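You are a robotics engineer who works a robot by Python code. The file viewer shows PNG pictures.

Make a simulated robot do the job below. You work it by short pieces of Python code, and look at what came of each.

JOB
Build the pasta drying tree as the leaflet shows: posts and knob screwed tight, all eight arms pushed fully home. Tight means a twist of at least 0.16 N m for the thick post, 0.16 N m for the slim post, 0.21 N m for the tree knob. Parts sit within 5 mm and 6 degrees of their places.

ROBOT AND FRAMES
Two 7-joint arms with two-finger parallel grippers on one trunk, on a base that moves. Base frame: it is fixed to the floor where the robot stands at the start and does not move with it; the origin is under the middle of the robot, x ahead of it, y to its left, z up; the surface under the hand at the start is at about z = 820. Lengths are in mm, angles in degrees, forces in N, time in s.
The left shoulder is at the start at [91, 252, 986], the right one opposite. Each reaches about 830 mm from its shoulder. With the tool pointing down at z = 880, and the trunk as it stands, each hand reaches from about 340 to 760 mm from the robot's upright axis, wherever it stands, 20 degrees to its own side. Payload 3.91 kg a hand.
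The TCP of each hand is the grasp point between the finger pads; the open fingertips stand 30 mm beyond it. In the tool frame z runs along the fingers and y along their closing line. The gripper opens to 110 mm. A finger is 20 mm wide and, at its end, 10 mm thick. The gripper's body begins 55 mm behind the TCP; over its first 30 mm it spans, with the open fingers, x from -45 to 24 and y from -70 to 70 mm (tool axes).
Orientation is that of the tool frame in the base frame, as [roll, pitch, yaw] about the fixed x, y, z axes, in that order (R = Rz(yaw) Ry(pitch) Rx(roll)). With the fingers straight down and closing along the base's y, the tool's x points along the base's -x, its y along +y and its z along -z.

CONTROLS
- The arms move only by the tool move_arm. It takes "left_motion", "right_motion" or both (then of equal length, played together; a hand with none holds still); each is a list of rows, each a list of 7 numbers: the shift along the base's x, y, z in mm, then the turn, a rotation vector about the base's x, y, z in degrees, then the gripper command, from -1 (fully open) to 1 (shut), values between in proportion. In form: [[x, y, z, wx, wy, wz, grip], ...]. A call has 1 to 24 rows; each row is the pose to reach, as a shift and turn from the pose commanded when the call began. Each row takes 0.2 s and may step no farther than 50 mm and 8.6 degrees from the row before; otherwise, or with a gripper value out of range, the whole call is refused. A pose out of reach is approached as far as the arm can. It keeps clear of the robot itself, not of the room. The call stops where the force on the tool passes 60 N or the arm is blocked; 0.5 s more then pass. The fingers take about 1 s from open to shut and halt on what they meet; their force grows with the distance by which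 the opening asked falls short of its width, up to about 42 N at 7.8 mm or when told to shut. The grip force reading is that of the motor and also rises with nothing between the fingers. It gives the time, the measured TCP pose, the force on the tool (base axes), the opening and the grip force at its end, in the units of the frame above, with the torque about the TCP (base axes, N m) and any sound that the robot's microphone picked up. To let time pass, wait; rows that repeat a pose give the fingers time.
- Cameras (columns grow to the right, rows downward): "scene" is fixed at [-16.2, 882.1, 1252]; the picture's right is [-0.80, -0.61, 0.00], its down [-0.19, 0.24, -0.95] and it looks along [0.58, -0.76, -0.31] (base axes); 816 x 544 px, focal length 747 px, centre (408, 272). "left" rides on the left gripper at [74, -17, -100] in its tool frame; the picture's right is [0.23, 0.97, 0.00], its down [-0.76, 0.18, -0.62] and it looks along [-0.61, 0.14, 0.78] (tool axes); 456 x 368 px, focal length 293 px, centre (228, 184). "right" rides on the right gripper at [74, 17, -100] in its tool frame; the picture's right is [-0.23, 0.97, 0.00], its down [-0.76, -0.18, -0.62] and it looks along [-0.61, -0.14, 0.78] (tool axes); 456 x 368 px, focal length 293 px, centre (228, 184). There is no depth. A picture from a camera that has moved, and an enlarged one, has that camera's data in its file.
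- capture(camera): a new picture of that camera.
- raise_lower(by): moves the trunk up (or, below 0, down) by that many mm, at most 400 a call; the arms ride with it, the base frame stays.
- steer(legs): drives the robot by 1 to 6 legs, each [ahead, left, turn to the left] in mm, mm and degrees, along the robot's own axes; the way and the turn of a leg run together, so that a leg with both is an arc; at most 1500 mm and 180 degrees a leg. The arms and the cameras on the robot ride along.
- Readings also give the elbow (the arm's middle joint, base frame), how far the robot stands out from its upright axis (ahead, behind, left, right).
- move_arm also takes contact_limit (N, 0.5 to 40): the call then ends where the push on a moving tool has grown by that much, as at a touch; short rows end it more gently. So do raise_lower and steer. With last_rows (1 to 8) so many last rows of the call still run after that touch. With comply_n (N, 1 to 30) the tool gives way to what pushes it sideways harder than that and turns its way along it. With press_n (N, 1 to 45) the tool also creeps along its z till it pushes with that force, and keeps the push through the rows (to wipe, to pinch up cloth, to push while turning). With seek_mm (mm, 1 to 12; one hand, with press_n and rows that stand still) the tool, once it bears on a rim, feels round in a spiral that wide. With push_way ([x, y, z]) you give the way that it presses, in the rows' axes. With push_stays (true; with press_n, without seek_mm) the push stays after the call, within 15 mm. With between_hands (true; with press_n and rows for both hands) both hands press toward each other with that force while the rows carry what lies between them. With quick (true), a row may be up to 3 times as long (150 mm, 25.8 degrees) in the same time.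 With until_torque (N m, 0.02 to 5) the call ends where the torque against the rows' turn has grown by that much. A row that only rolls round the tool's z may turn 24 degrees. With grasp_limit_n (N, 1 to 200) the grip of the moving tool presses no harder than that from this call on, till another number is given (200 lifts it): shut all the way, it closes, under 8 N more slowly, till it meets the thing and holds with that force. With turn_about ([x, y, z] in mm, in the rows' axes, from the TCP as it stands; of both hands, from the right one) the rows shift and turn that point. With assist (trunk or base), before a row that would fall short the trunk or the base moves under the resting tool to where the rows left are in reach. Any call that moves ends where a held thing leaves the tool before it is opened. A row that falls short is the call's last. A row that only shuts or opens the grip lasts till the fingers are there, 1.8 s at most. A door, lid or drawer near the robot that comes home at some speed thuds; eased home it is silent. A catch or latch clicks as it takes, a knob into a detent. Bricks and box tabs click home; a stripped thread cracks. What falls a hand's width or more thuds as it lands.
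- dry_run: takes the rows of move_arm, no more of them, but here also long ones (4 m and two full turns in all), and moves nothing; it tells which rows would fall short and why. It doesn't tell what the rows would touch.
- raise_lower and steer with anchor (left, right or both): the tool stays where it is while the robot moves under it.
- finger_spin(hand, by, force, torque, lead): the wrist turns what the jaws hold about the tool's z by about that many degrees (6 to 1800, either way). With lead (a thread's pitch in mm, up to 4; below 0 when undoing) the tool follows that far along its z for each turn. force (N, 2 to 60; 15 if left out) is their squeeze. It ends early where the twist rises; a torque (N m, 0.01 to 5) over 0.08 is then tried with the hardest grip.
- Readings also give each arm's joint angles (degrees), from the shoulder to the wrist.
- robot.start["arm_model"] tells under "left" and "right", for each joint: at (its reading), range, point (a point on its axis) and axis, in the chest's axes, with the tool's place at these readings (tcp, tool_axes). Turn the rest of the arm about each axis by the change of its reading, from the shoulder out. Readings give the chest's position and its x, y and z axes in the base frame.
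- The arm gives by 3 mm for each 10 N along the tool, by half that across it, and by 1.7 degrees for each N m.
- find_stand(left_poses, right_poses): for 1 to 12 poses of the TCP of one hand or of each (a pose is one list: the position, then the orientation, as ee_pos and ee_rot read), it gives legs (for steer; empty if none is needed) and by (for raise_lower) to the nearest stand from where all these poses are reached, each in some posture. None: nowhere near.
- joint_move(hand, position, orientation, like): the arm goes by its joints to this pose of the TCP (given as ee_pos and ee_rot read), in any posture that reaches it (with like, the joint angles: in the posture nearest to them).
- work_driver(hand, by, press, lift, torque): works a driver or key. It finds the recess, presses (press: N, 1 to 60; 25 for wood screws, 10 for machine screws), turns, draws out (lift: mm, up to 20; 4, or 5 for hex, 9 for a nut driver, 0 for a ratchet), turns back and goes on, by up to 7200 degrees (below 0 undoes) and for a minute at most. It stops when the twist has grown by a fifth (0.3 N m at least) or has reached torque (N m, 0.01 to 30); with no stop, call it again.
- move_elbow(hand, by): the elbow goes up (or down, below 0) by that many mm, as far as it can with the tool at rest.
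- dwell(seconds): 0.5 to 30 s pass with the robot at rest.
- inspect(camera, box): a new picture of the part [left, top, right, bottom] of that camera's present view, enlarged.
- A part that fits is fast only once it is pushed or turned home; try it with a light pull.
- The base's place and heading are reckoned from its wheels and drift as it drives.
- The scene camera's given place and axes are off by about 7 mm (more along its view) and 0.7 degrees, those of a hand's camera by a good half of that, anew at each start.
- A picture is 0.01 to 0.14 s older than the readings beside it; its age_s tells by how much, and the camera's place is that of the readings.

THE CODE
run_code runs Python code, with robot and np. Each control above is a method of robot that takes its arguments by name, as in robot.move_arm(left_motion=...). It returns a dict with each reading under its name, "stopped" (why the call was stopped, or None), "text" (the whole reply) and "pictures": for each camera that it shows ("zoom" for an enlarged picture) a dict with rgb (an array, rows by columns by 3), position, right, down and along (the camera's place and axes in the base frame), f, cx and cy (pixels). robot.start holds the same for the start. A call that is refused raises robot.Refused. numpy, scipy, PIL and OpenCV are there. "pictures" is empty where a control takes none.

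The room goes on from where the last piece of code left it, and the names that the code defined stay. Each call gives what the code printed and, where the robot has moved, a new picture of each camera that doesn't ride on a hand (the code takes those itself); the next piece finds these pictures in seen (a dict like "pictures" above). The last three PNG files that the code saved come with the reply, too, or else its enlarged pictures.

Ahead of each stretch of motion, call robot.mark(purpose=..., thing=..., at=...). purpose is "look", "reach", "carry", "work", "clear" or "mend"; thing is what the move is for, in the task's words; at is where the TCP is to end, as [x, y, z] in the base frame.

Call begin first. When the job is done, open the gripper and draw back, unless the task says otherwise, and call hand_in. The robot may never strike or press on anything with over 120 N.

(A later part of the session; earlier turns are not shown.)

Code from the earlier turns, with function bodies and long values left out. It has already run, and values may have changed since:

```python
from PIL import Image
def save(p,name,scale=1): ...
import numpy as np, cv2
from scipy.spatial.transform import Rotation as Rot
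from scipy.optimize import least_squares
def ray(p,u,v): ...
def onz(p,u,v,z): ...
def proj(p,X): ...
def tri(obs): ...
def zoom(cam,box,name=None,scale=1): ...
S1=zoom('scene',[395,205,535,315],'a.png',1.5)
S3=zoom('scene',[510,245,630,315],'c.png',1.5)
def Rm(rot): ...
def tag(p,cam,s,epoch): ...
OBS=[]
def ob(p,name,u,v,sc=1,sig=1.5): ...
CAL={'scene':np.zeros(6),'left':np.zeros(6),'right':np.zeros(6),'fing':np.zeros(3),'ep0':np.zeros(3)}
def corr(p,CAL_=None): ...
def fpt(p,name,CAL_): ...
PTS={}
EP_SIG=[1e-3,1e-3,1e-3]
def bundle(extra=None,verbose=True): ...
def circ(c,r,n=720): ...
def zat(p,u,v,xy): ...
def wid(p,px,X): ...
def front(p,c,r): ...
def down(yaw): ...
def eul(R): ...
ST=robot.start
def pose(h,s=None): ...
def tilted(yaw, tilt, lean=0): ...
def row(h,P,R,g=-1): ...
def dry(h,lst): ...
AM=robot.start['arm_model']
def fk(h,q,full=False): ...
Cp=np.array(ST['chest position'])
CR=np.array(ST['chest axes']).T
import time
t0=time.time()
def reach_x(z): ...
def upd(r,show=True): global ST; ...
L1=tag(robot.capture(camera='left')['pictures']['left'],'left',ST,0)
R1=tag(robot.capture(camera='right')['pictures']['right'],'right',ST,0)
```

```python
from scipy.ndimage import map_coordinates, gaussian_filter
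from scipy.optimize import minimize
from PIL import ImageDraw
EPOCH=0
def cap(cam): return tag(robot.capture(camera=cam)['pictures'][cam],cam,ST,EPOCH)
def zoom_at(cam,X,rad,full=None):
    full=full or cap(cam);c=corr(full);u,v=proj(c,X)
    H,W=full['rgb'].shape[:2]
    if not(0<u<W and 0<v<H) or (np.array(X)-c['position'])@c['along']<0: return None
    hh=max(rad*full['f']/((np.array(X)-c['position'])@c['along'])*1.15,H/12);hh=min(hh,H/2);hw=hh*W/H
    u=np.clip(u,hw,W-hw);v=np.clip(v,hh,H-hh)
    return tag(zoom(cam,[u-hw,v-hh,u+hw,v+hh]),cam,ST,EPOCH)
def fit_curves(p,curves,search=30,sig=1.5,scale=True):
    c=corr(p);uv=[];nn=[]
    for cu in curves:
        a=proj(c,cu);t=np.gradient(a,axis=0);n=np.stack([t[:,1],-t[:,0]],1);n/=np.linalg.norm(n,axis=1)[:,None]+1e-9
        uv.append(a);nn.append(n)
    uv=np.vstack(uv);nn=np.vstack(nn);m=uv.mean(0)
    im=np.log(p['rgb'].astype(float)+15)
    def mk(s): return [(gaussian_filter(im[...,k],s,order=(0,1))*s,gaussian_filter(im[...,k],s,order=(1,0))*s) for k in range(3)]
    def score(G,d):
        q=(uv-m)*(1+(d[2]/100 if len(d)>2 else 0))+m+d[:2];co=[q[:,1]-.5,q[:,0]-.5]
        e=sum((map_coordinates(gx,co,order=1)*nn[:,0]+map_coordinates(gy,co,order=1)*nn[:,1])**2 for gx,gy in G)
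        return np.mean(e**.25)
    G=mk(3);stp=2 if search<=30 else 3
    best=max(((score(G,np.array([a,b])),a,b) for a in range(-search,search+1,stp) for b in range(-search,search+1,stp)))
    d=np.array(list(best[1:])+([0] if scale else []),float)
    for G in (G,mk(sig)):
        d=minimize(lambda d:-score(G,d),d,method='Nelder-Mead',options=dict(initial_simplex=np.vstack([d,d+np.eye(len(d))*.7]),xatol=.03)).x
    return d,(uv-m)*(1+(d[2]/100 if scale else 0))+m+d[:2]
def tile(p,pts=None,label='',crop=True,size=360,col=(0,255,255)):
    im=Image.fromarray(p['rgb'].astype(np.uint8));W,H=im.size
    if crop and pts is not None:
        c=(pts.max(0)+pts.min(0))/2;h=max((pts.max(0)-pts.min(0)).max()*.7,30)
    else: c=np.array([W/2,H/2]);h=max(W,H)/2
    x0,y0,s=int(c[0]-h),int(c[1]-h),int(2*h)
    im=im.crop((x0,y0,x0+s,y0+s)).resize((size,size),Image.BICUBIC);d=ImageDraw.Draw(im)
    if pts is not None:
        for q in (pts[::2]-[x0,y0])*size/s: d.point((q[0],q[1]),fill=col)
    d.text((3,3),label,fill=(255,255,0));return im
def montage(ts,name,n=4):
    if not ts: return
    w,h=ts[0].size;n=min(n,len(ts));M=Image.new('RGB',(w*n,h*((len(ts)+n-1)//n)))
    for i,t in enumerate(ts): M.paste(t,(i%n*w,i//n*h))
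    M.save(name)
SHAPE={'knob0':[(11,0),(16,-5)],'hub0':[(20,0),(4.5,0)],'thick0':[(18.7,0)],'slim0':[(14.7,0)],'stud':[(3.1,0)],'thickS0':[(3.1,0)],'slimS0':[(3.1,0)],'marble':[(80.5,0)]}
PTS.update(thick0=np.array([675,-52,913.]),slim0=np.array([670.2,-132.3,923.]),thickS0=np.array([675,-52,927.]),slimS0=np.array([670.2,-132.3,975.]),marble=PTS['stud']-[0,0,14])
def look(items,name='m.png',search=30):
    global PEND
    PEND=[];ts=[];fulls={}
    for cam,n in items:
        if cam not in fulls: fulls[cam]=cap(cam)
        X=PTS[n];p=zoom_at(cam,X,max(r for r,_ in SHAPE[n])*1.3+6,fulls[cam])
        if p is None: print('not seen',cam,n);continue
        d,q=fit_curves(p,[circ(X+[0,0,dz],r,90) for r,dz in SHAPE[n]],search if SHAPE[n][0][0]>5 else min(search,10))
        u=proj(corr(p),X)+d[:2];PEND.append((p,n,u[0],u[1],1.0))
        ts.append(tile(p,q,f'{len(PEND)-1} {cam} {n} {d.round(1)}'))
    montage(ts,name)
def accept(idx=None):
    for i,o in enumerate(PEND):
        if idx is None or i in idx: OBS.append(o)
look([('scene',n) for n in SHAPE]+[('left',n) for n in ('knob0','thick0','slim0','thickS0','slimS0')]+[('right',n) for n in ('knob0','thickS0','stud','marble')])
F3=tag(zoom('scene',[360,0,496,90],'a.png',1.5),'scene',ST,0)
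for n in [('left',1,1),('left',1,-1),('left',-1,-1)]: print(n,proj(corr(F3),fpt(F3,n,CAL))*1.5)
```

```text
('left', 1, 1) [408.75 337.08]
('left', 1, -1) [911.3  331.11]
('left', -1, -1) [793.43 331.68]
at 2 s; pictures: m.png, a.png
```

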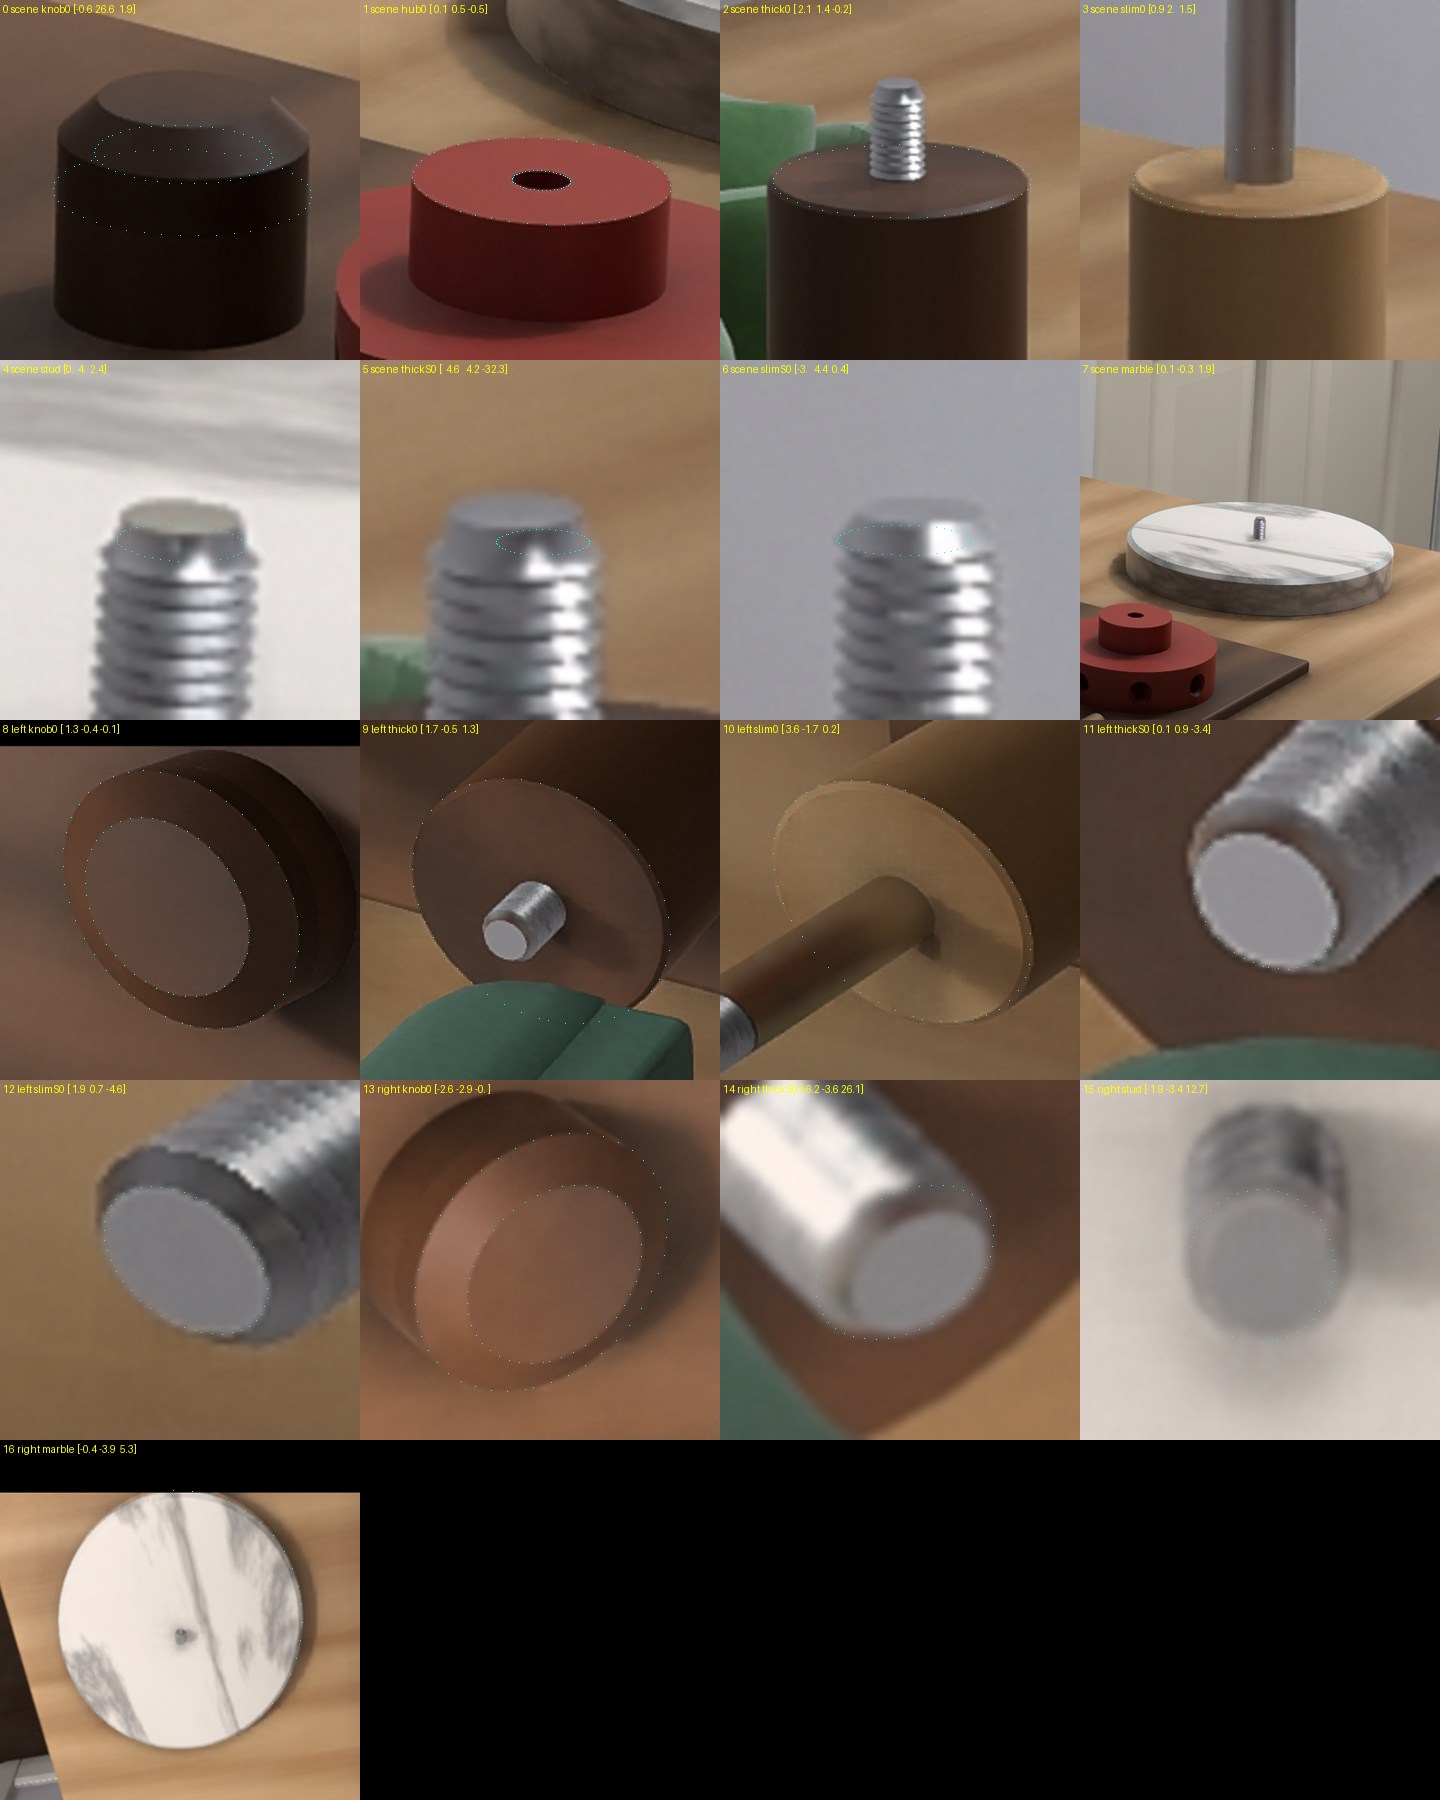

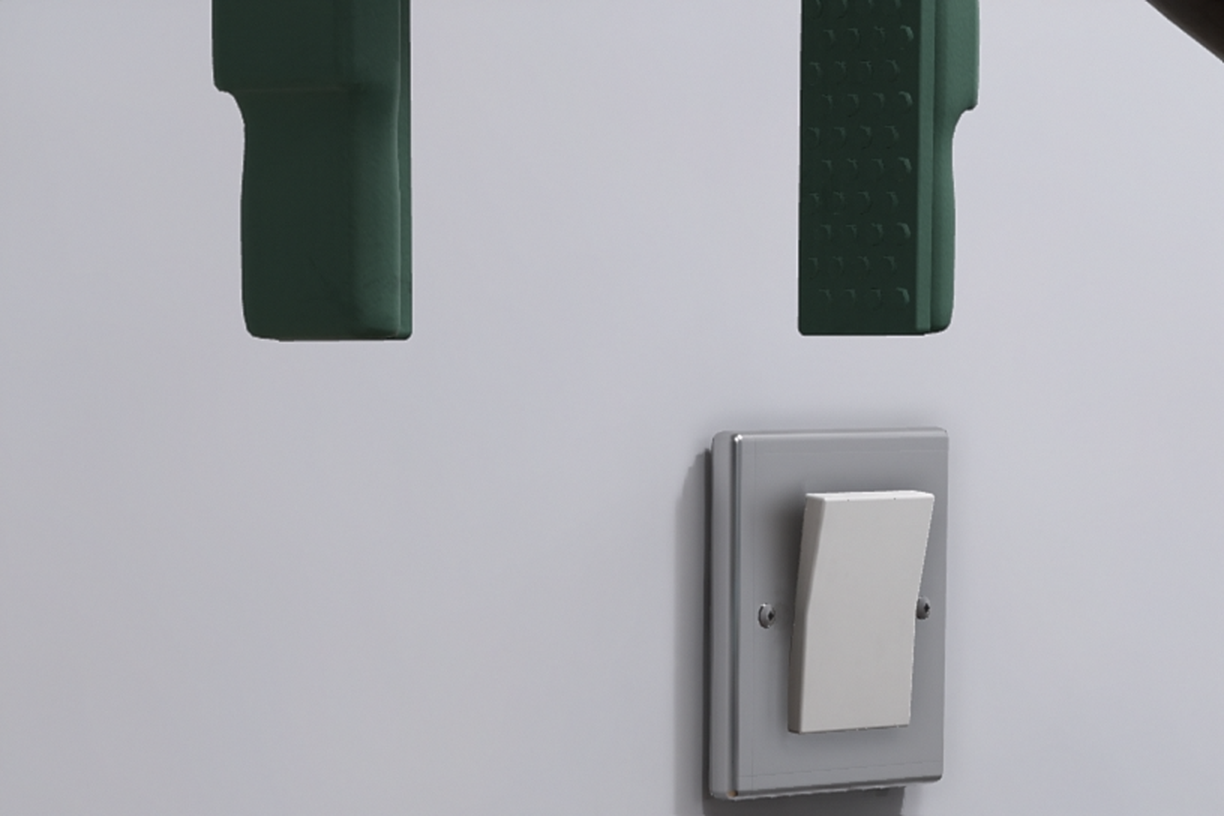

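```python
accept([1,2,3,7,8,9,10,11,12,13,16])
ob(F3,('left',1,1),412,339,1.5,3);ob(F3,('left',1,-1),918,334,1.5,3);ob(F3,('left',-1,-1),798,334,1.5,3)
ob(S1,'thickS0',311,344,1.5);ob(S1,'slimS0',539,66,1.5)
def extra(c,P):
    r=[]
    for a,b,dz in (('thickS0','thick0',14.5),('slimS0','slim0',52.5),('stud','marble',14)):
        d=P[a]-P[b];r+=[d[0]/.1,d[1]/.1,(d[2]-dz)/.7]
    return r
bundle(extra)
# thread pitch
g=S3['rgb'][200:246,396:414].astype(float).mean((1,2));g-=g.mean();fr=np.linspace(.12,.4,300)
am=[abs((g*np.hanning(len(g))*np.exp(2j*np.pi*f*np.arange(len(g)))).sum()) for f in fr]
pp=np.linalg.norm(proj(corr(S3),PTS['stud'])-proj(corr(S3),PTS['stud']-[0,0,1]));print('pitch',1/fr[np.argmax(am)]/pp)
def chest(s=None,stand=None):
    s=s or ST;Cp=np.array(s['chest position'],float);CR=np.array(s['chest axes'],float).T
    if stand is not None:
        Rz=Rot.from_euler('z',stand[2],degrees=True).as_matrix();Cp=Rz@Cp+[stand[0],stand[1],0];CR=Rz@CR
    return Cp,CR
def ik(h,P,R,q0,ch,w=0.02,wl=1.0):
    Cp,CR=ch;Pt=CR.T@(np.array(P,float)-Cp);Rt=CR.T@R;rg=np.array(AM[h]['range'],float);q0=np.clip(np.array(q0,float),rg[:,0]+.1,rg[:,1]-.1)
    def res(q):
        p,r=fk(h,q);mg=np.minimum(q-rg[:,0],rg[:,1]-q)
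        return np.concatenate([(p-Pt)*3,np.degrees(Rot.from_matrix(r@Rt.T).as_rotvec())*10,w*(q-q0),wl*np.maximum(0,25-mg)/8])
    s=least_squares(res,q0,bounds=(rg[:,0],rg[:,1]),max_nfev=60);q=s.x
    pts=fk(h,q,True)[2]@CR.T+Cp
    return q,np.linalg.norm(s.fun[:6])/3,np.minimum(q-rg[:,0],rg[:,1]-q).min(),pts[3]
TC=PTS['stud'].copy()
def U_(a): return np.array([np.cos(np.radians(a)),np.sin(np.radians(a)),0.])
for stand in ([20,-230,-25],):
    ch=chest(stand=stand);print('stand',stand)
    q=ST['left_joint angles']
    lst=[('thick',[675,-52,890],40),('tree',[542,-314,905],60),('knobtop',[542,-314,1125],60),('hub',[501,-76,884],60),('rod0',[475,90,863],85),('rod7',[712,75,863],85)]
    for a in range(0,360,45): lst.append((f'in{a}',np.array([542,-314,1056])+130*U_(a),a%180))
    for n,P,yaw in lst:
        qq,e,m,el=ik('left',P,down(yaw),q,ch);print(n,qq.round(0),round(e,1),round(m),el.round(0))
        if n=='thick': q=qq
    rng=np.random.default_rng(0);rg=np.array(AM['right']['range'])
    for yaw in (0,20,40):
        Rh=Rot.from_euler('z',yaw,degrees=True).as_matrix()@np.array([[0,0,1],[0,-1,0],[1,0,0.]])
        for q0 in ([60,40,0,80,0,0,0],[60,40,40,80,140,0,0],ST['right_joint angles']):
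            qq,e,m,el=ik('right',[542,-314,905],Rh,q0,ch);print('hold',yaw,qq.round(0),round(e,1),round(m),el.round(0))
```

```text
scene [-1.17 -2.93 -3.85  0.59 -0.45  0.29] +- [1.34 2.   1.86 0.1  0.08 0.09]
left [2.72 0.42 4.29 0.23 0.24 0.07] +- [0.4  0.64 1.03 0.1  0.13 0.08]
right [-4.2  -2.45  3.23 -0.52  0.2   0.19] +- [0.43 0.65 1.06 0.11 0.14 0.07]
fing [-0.22  0.86 -0.32] +- [0.1  0.29 0.94]
ep0 [-0. -0. -0.] +- [0. 0. 0.]
hub0 [502.2  -75.37 868.51] +- [0.6  0.77 1.12]
knob0 [584.74 -87.7  856.79] +- [0.69 0.86 1.18]
marble [ 543.02 -313.35  844.35] +- [0.62 0.69 1.26]
rodA2 [538.61  11.9  842.53] +- [0.92 1.   1.85]
rodA3 [571.72   9.18 842.93] +- [1.02 1.06 1.89]
rodA4 [605.23   6.16 843.5 ] +- [1.15 1.13 1.93]
rodA5 [638.3    5.44 843.57] +- [1.28 1.2  1.97]
rodA6 [673.05   3.66 843.38] +- [1.45 1.28 2.02]
rodA7 [706.18  -0.14 842.49] +- [1.61 1.37 2.07]
slim0 [ 670.46 -131.67  923.19] +- [0.77 1.13 1.21]
slimS0 [ 670.49 -131.67  975.79] +- [0.77 1.12 1.19]
stud [ 543.04 -313.35  858.43] +- [0.61 0.68 1.22]
thick0 [675.52 -51.87 913.27] +- [0.78 0.94 1.19]
thickS0 [675.55 -51.86 927.81] +- [0.78 0.94 1.19]
rms 0.5845340981302252 [('right', 'marble', array([-0.1,  2.9]))]
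pitch 1.243903797786857
stand [20, -230, -25]
thick [ 139.   64. -122.   92.  -82.   76.  -90.] 0.0 25 [ 460.  158. 1152.]
tree [ 137.   31. -117.  101.  -77.   71.  -30.] 0.0 30 [ 513.  -22. 1191.]
knobtop [ 151.   30. -100.   90.  -62.   96.  -36.] 0.0 19 [ 483.  -15. 1267.]
hub [ 142.   77. -122.  132.  -93.   79.  -41.] 0.0 12 [ 413.  214. 1133.]
rod0 [ 134.  111. -113.  132. -100.   87.  -48.] 0.0 12 [ 245.  295. 1074.]
rod7 [ 135.   71. -122.   78.  -81.   75.  -66.] 0.0 25 [ 436.  191. 1130.]
in0 [ 144.   23. -111.   64.  -65.   91. -119.] 0.0 24 [ 499.  -59. 1230.]
in45 [ 147.   42. -108.   88.  -70.   92.  -67.] 0.0 23 [ 491.   51. 1225.]
in90 [ 149.   54. -103.  112.  -70.   94.   -8.] 0.0 21 [ 471.  115. 1212.]
in135 [148.  48. -96. 125. -66.  92.  56.] 0.0 19 [ 480.   84. 1224.]
in180 [146.  31. -94. 117. -65.  88. -69.] 0.0 24 [ 495.  -17. 1243.]
in225 [146.  16. -99.  95. -65.  86. -34.] 0.0 24 [ 483.  -99. 1252.]
in270 [ 146.    8. -108.   70.  -60.   87.   -8.] 0.0 24 [ 471. -144. 1249.]
in315 [ 145.    8. -118.   54.  -56.   88.   19.] 0.0 25 [ 475. -141. 1242.]
hold 0 [  65.    1.  -74.   99.  -43.  -58. -109.] 0.0 24 [ 169. -555.  844.]
hold 0 [ 28. -23. -34. 101. -14. -21. 172.] 21.0 0 [  55. -365.  809.]
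hold 0 [-66. 147.  70. 122. 158.  44. 107.] 153.8 0 [ 174. -755. 1072.]
hold 20 [  77.   12.  -81.  102.  -33.  -39. -101.] 0.0 35 [ 184. -630.  889.]
hold 20 [ 34. -18. -33. 102.  21. -29. 150.] 0.0 5 [  74. -407.  800.]
hold 20 [-66. 147.  69. 118. 149.  31. 114.] 125.0 0 [ 174. -755. 1072.]
hold 40 [  55.    3.  -46.   97. -124.   25.  -31.] 0.0 26 [ 126. -557.  818.]
hold 40 [ 49.  -3. -38.  97.  58. -33. 139.] 0.0 20 [ 115. -515.  806.]
hold 40 [-66. 147.  70. 114. 128.  18. 132.] 108.3 0 [ 174. -755. 1073.]
at 2 s; pictures: none, as the robot has not moved
```

```python
robot.mark(purpose='reach',thing='thick post',at=[675,-52,895])
r=upd(robot.steer(legs=[[57.5,-255.5,-23]]))
EPOCH=1;EP_SIG[:]=[10,10,2]
L2=cap('left');save(L2,'l.png',2)
R2=cap('right');save(R2,'r.png',2)
```

```text
t: 5.3
left_ee_pos: [545.1, -341.6, 1288.4]
left_ee_rot: [-179.8, 0.2, 156.9]
left_ft_force: [0.8, 0.0, -0.2]
left_ft_torque: [0.0, 0.02, 0.02]
left_grip_width: 110.0
left_grasp_force: 0.1
left_joint angles: [162.4, 14.4, -100.0, 53.4, -55.7, 115.1, -136.9]
left_elbow: [414.4, -99.2, 1330.3]
right_ee_pos: [319.8, -718.0, 1288.2]
right_ee_rot: [-180.0, 0.3, 156.9]
right_ft_force: [0.9, -0.3, -0.3]
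right_ft_torque: [0.04, 0.0, -0.03]
right_grip_width: 109.8
right_grasp_force: 0.1
right_joint angles: [5.2, 146.7, 47.8, 75.1, 138.0, -106.9, 28.5]
right_elbow: [31.1, -725.8, 1366.2]
trunk travel left (down, up): [-374.0, 141.0]
robot x, y, heading: [5.8, -258.3, -23.0]
stands out: [580.0, 300.0, 380.0, 497.0]
chest position: [53.2, -281.0, 1120.5]
chest axes: [[0.8042, -0.3424, -0.4859], [0.392, 0.92, 0.0004], [0.4469, -0.1908, 0.874]]
at 5 s; pictures: scene, l.png, r.png
```

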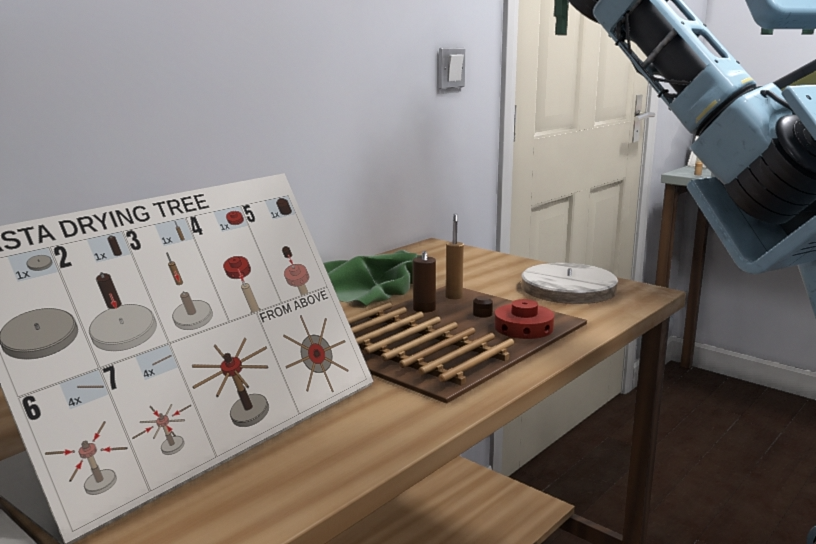

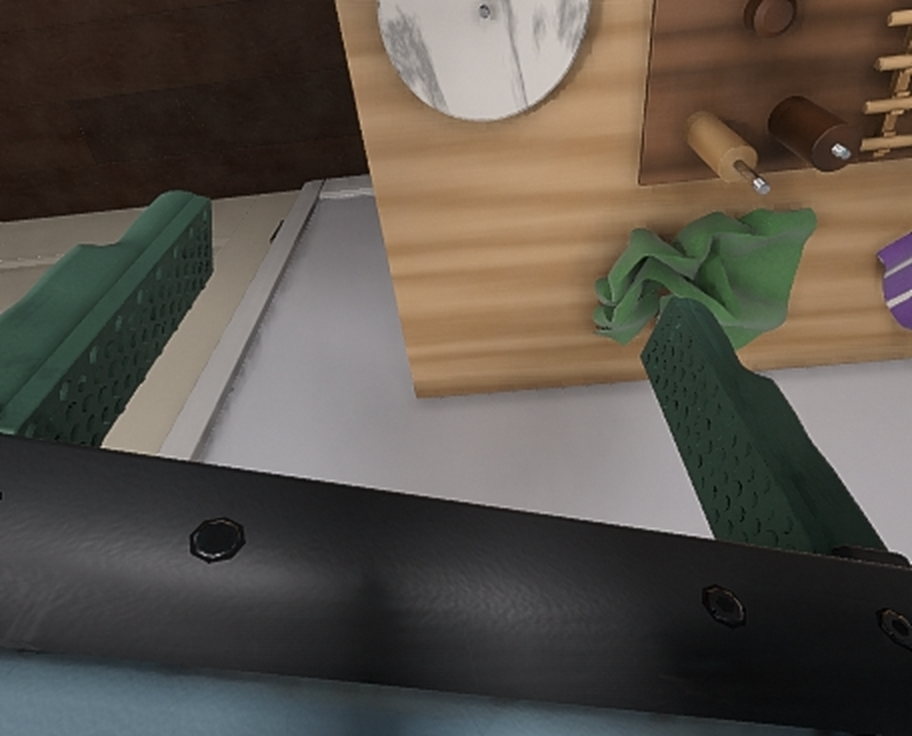

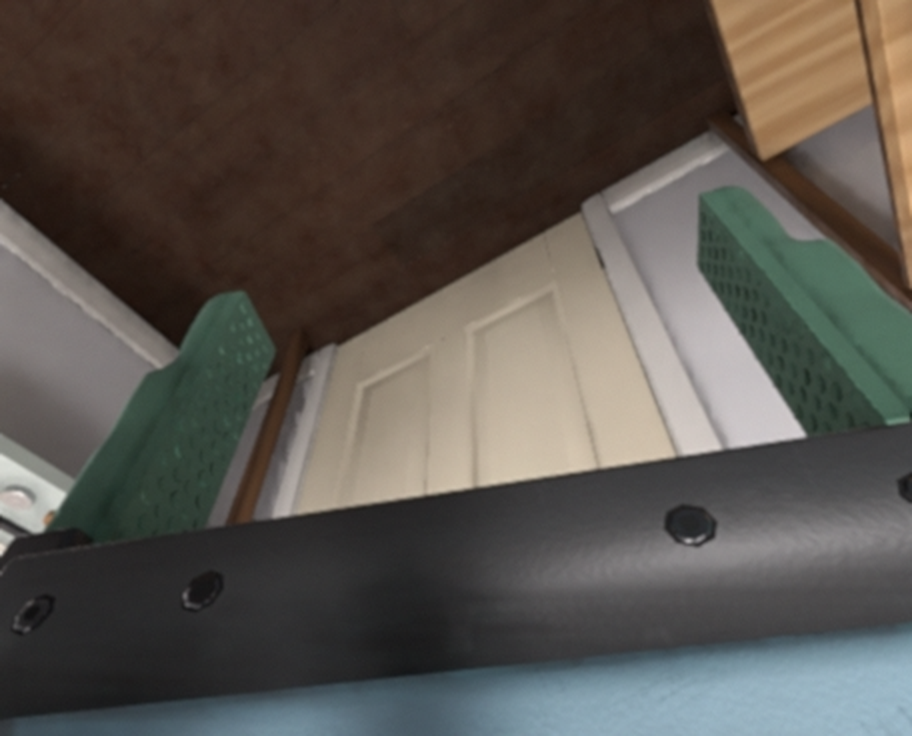

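```python
SHAPE.update(stud=[(3.0,0)],thickS0=[(3.0,0)],slimS0=[(3.0,0)],thick0=[(18.9,0)],slim0=[(14.85,0)])
def look(items,name='m.png',search=20,small=10):
    global PEND
    PEND=[];ts=[];fulls={}
    for cam,n in items:
        if cam not in fulls: fulls[cam]=cap(cam)
        X=PTS[n];p=zoom_at(cam,X,max(r for r,_ in SHAPE[n])*1.3+6,fulls[cam])
        if p is None: print('not seen',cam,n);continue
        d,q=fit_curves(p,[circ(X+[0,0,dz],r,90) for r,dz in SHAPE[n]],search if SHAPE[n][0][0]>5 else small)
        u=proj(corr(p),X)+d[:2];PEND.append((p,n,u[0],u[1],1.0))
        ts.append(tile(p,q,f'{len(PEND)-1} {cam} {n} {d.round(1)}',size=280))
    montage(ts,name)
look([('left',n) for n in ('knob0','thick0','slim0','thickS0','slimS0','stud')],search=30,small=30)
sc1=cap('scene');print({k:v for k,v in sc1.items() if k not in('rgb','T')})
F4=tag(zoom('scene',[500,0,636,90],'a.png',1),'scene',ST,1)
for n in [('left',1,1),('left',1,-1),('left',-1,-1)]: print(n,proj(corr(F4),fpt(F4,n,CAL)))
```

```text
{'position': array([ -16.2,  882.1, 1252. ]), 'right': array([-0.8 , -0.61,  0.  ]), 'down': array([-0.19,  0.24, -0.95]), 'along': array([ 0.58, -0.76, -0.31]), 'f': 747.3, 'cx': 408.0, 'cy': 272.0, 'age_s': 0.098, 'cam': 'scene', 'epoch': 1}
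('left', 1, 1) [407.16 217.45]
('left', 1, -1) [712.   214.11]
('left', -1, -1) [662.74 214.37]
at 5 s; pictures: m.png, a.png
```

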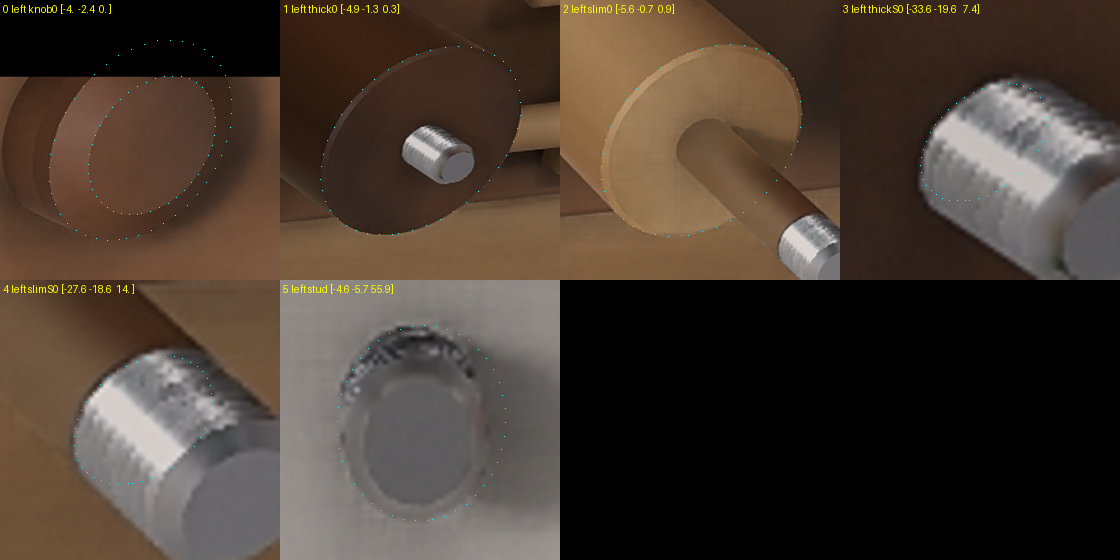

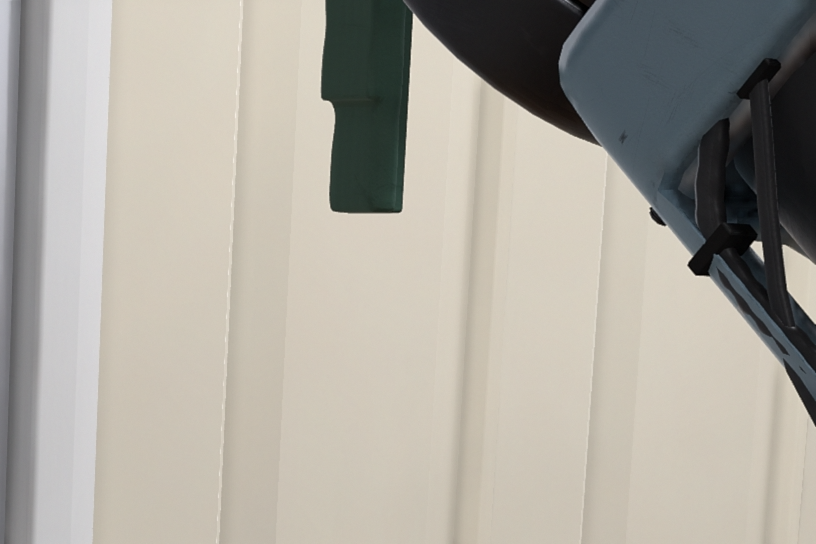

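```python
accept([0,1,2]);ob(F4,('left',1,1),403,212,1,2)
look([('left',n) for n in ('thickS0','slimS0')],small=8);accept();bundle(extra)
from scipy.spatial.transform import Slerp
GR={'left':-1.,'right':-1.}
def gcmd(w): return float(np.clip(1-2*w/110,-1,1))
def bez(pts,n=400):
    t=np.linspace(0,1,n)[:,None];P=[np.array(p,float)[None]*np.ones_like(t) for p in pts]
    while len(P)>1: P=[a*(1-t)+b*t for a,b in zip(P[:-1],P[1:])]
    return P[0]
def rounded(pts,rad=40):
    pts=[np.array(p,float) for p in pts];out=[pts[0][None]]
    for i in range(1,len(pts)-1):
        a,b,c=pts[i-1:i+2];la,lc=np.linalg.norm(a-b),np.linalg.norm(c-b)
        out.append(bez([b+(a-b)/la*min(rad,la/2),b,b+(c-b)/lc*min(rad,lc/2)],30))
    return np.vstack(out+[pts[-1][None]])
def plan(h,way,R=None,w=None,step=42,rstep=8.2,rad=40,n=None,rot=(0,1),rv=None,gs=(0,.7),nmin=2):
    p0,R0_=pose(h);cv=rounded([p0]+list(way),rad);s=np.r_[0,np.cumsum(np.linalg.norm(np.diff(cv,axis=0),axis=1))]
    if rv is None: rv=np.zeros(3) if R is None else np.degrees(Rot.from_matrix(R@R0_.T).as_rotvec())
    g0=GR[h];g1=g0 if w is None else gcmd(w)
    def prof(t,a=.22):
        t=np.clip(t,0,1);return np.where(t<a,t*t/(2*a),np.where(t>1-a,1-a-(1-t)**2/(2*a),t-a/2))/(1-a)
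    for N in ([n] if n else range(nmin,80)):
        t=np.arange(N+1)/N;f=prof(t,min(.3,2.5/N));fr=prof((t-rot[0])/(rot[1]-rot[0]),min(.3,1.5/N))
        if np.diff(f).max()*s[-1]<=step and np.diff(fr).max()*np.linalg.norm(rv)<=rstep: break
    P=np.stack([np.interp(f*s[-1],s,cv[:,k]) for k in range(3)],1)-p0
    g=g0+(g1-g0)*np.clip((t-gs[0])/(gs[1]-gs[0]),0,1)
    return [[float(x) for x in list(P[i])+list(rv*fr[i])+[g[i]]] for i in range(1,N+1)]
def brief(r,hs=('left',)):
    for h in hs: print(f"t={r['t']} {h} pos",r[h+'_ee_pos'],'rot',r[h+'_ee_rot'],'F',r[h+'_ft_force'],'T',r[h+'_ft_torque'],'w',r[h+'_grip_width'],'gf',r[h+'_grasp_force'],'q',np.round(r[h+'_joint angles']),'el',r[h+'_elbow'])
    known=('t:','left_','right_','trunk travel','robot x','stands out','chest ')
    for l in r['text'].split('\n'):
        if not l.startswith(known) or 'mean' in l: print('  >>',l)
def run(h,rows,**kw):
    r=upd(robot.move_arm(**{h+'_motion':rows},**kw),False);GR[h]=rows[-1][6];brief(r,(h,));return r
def go(h,way,R=None,w=None,check=True,mv={},**kw):
    rows=plan(h,way,R,w,**kw);assert len(rows)<=24,len(rows)
    if check:
        t=robot.dry_run(**{h+'_motion':rows})['text']
        if 'fall short' in t and 'would fall short:' in t: raise RuntimeError(t)
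    return run(h,rows,**mv)
X=PTS['thick0']
robot.mark(purpose='reach',thing='thick post',at=[float(X[0]),float(X[1]),900])
r=go('left',[[X[0],X[1],1075],[X[0],X[1],995]],down(38),w=72,rad=70)
look([('left',n) for n in ('thick0','thickS0')])
save(cap('left'),'l.png',2)
H1=zoom_at('scene',pose('left')[0]+[0,0,30],140);save(H1,'a.png',1.4)
```

```text
scene [-0.89 -4.51 -2.4   0.52 -0.39  0.3 ] +- [3.07 1.76 2.14 0.08 0.14 0.08]
left [2.91 0.35 4.55 0.23 0.17 0.07] +- [0.29 0.63 1.01 0.09 0.09 0.06]
right [-4.05 -2.47  3.5  -0.51  0.15  0.19] +- [0.39 0.64 1.03 0.1  0.13 0.07]
fing [-0.24  0.76 -0.3 ] +- [0.1  0.28 0.94]
ep0 [-0.49 -0.92 -0.04] +- [0.7  1.88 0.15]
hub0 [501.78 -76.91 868.36] +- [0.74 1.05 1.11]
knob0 [584.27 -89.34 856.58] +- [0.78 0.93 1.16]
marble [ 542.39 -314.83  843.96] +- [0.86 0.78 1.23]
rodA2 [538.23  10.42 842.49] +- [1.11 1.22 1.84]
rodA3 [571.34   7.65 842.85] +- [1.18 1.25 1.88]
rodA4 [604.87   4.58 843.37] +- [1.28 1.29 1.92]
rodA5 [637.95   3.8  843.4 ] +- [1.39 1.33 1.96]
rodA6 [672.73   1.95 843.18] +- [1.54 1.39 2.  ]
rodA7 [705.89  -1.91 842.24] +- [1.68 1.46 2.05]
slim0 [ 670.17 -133.59  922.81] +- [0.66 0.87 1.13]
slimS0 [ 670.21 -133.58  975.46] +- [0.65 0.86 1.11]
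stud [ 542.41 -314.84  858.06] +- [0.86 0.78 1.18]
thick0 [675.25 -53.74 912.92] +- [0.77 0.99 1.14]
thickS0 [675.3  -53.74 927.45] +- [0.77 0.99 1.13]
rms 0.6055715409519182 [('right', 'marble', array([0., 3.]))]
t=8.5 left pos [676.0, -52.3, 995.8] rot [179.9, 0.0, -141.9] F [0.5, -0.1, -0.2] T [-0.03, -0.01, 0.02] w 71.9 gf 0.1 q [ 146.   62. -116.   84.  -77.   90.  -99.] el [433.1, 133.9, 1181.1]
  >> left joints allow a turn about the tool's z of: [70.0, -270.0]
at 9 s; pictures: scene, m.png, l.png, a.png
```

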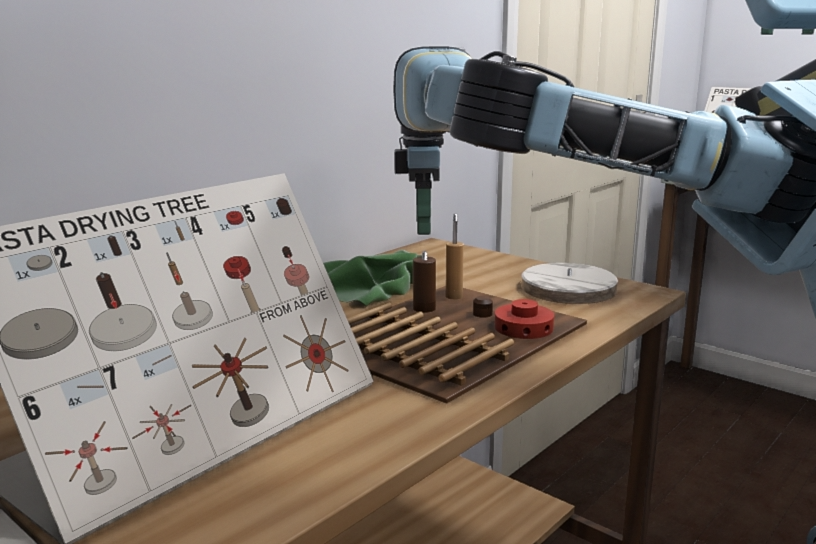

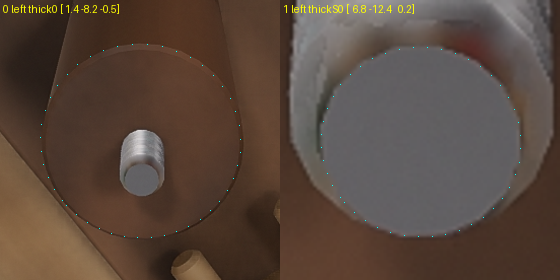

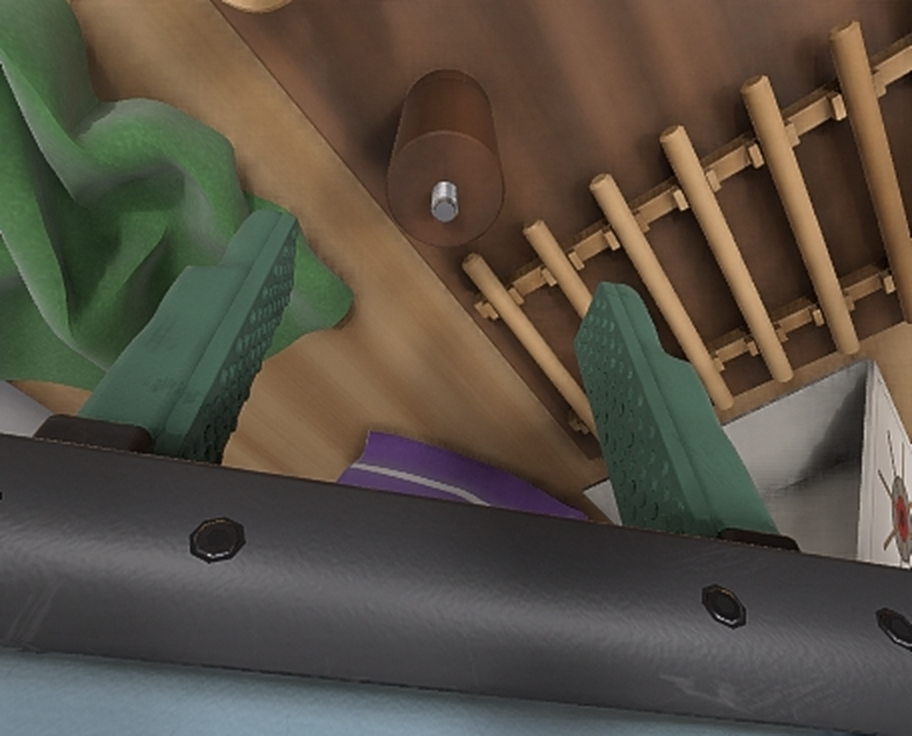

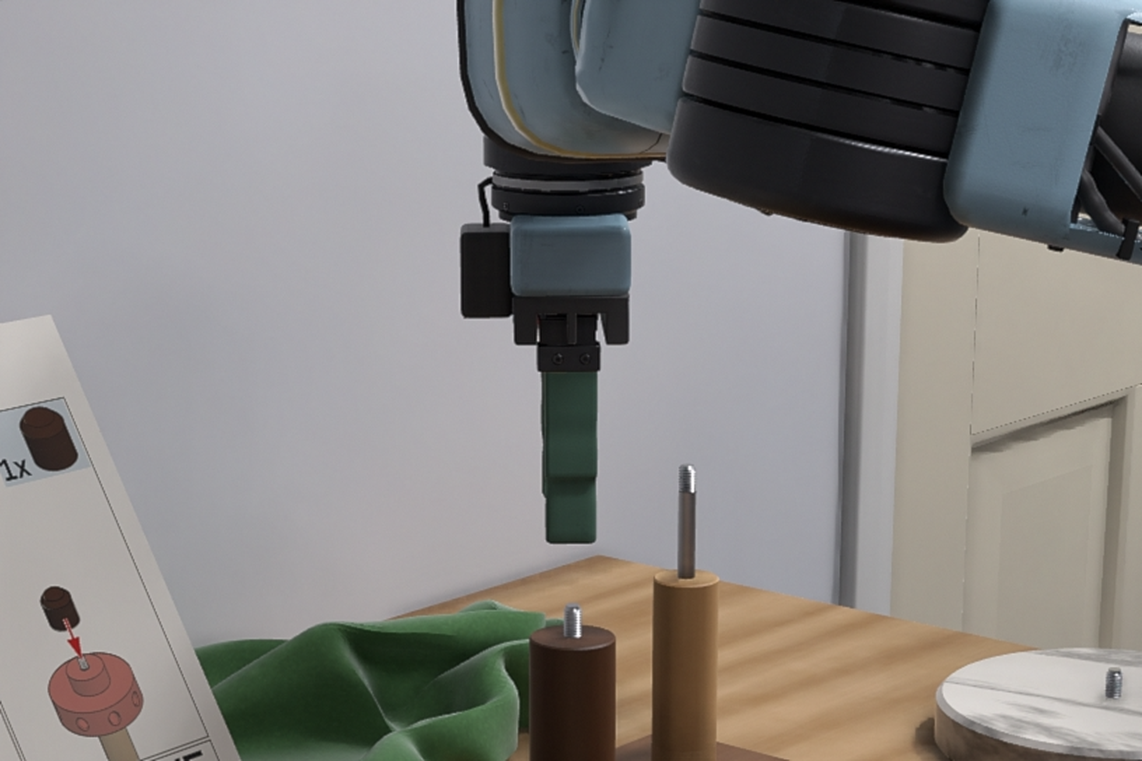

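```python
accept();bundle(extra)
X=PTS['thick0']
r=go('left',[[X[0],X[1],900]],down(38),step=30)
look([('left',n) for n in ('thick0','thickS0')])
save(cap('left'),'l.png',2)
H1=zoom_at('scene',pose('left')[0]+[0,0,-5],60);save(H1,'a.png',1.4)
for n in [('left',1,1),('left',-1,1)]: print(n,proj(corr(H1),fpt(H1,n,CAL))*1.4)
```

```text
scene [ 1.06 -5.83 -1.88  0.44 -0.42  0.2 ] +- [2.95 1.64 1.93 0.07 0.14 0.06]
left [ 2.97  0.6   5.18  0.36  0.15 -0.01] +- [0.18 0.61 0.89 0.05 0.05 0.05]
right [-4.02 -2.41  4.08 -0.45  0.14  0.18] +- [0.38 0.64 0.93 0.09 0.12 0.07]
fing [-0.28  0.54 -0.29] +- [0.09 0.2  0.95]
ep0 [-1.37 -1.72 -0.  ] +- [0.53 1.78 0.15]
hub0 [500.74 -77.82 868.52] +- [0.3  0.48 1.11]
knob0 [583.12 -90.08 856.62] +- [0.27 0.32 1.16]
marble [ 541.41 -315.29  844.12] +- [0.64 0.43 1.22]
rodA2 [537.03   9.67 842.64] +- [0.83 0.97 1.84]
rodA3 [570.1    6.96 842.95] +- [0.92 0.99 1.88]
rodA4 [603.58   3.94 843.43] +- [1.04 1.02 1.92]
rodA5 [636.62   3.22 843.41] +- [1.16 1.05 1.96]
rodA6 [671.35   1.43 843.14] +- [1.33 1.1  2.01]
rodA7 [704.45  -2.38 842.15] +- [1.48 1.16 2.05]
slim0 [ 669.12 -134.16  922.67] +- [0.3  0.26 1.12]
slimS0 [ 669.18 -134.14  975.32] +- [0.3  0.25 1.1 ]
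stud [ 541.44 -315.29  858.22] +- [0.64 0.42 1.17]
thick0 [674.04 -54.46 912.65] +- [0.24 0.26 1.13]
thickS0 [674.06 -54.4  927.31] +- [0.23 0.25 1.13]
rms 0.6562572409188208 [('right', 'marble', array([0. , 3.1]))]
t=10.0 left pos [673.3, -54.9, 897.9] rot [-180.0, -0.1, -142.1] F [0.1, -0.6, -0.1] T [0.01, 0.0, 0.0] w 71.9 gf 0.1 q [ 138.   62. -120.   87.  -80.   78.  -98.] el [436.9, 140.1, 1150.9]
  >> left joints allow a turn about the tool's z of: [70.0, -270.0]
('left', 1, 1) [628.57 562.59]
('left', -1, 1) [526.54 563.44]
at 10 s; pictures: scene, m.png, l.png, a.png
```

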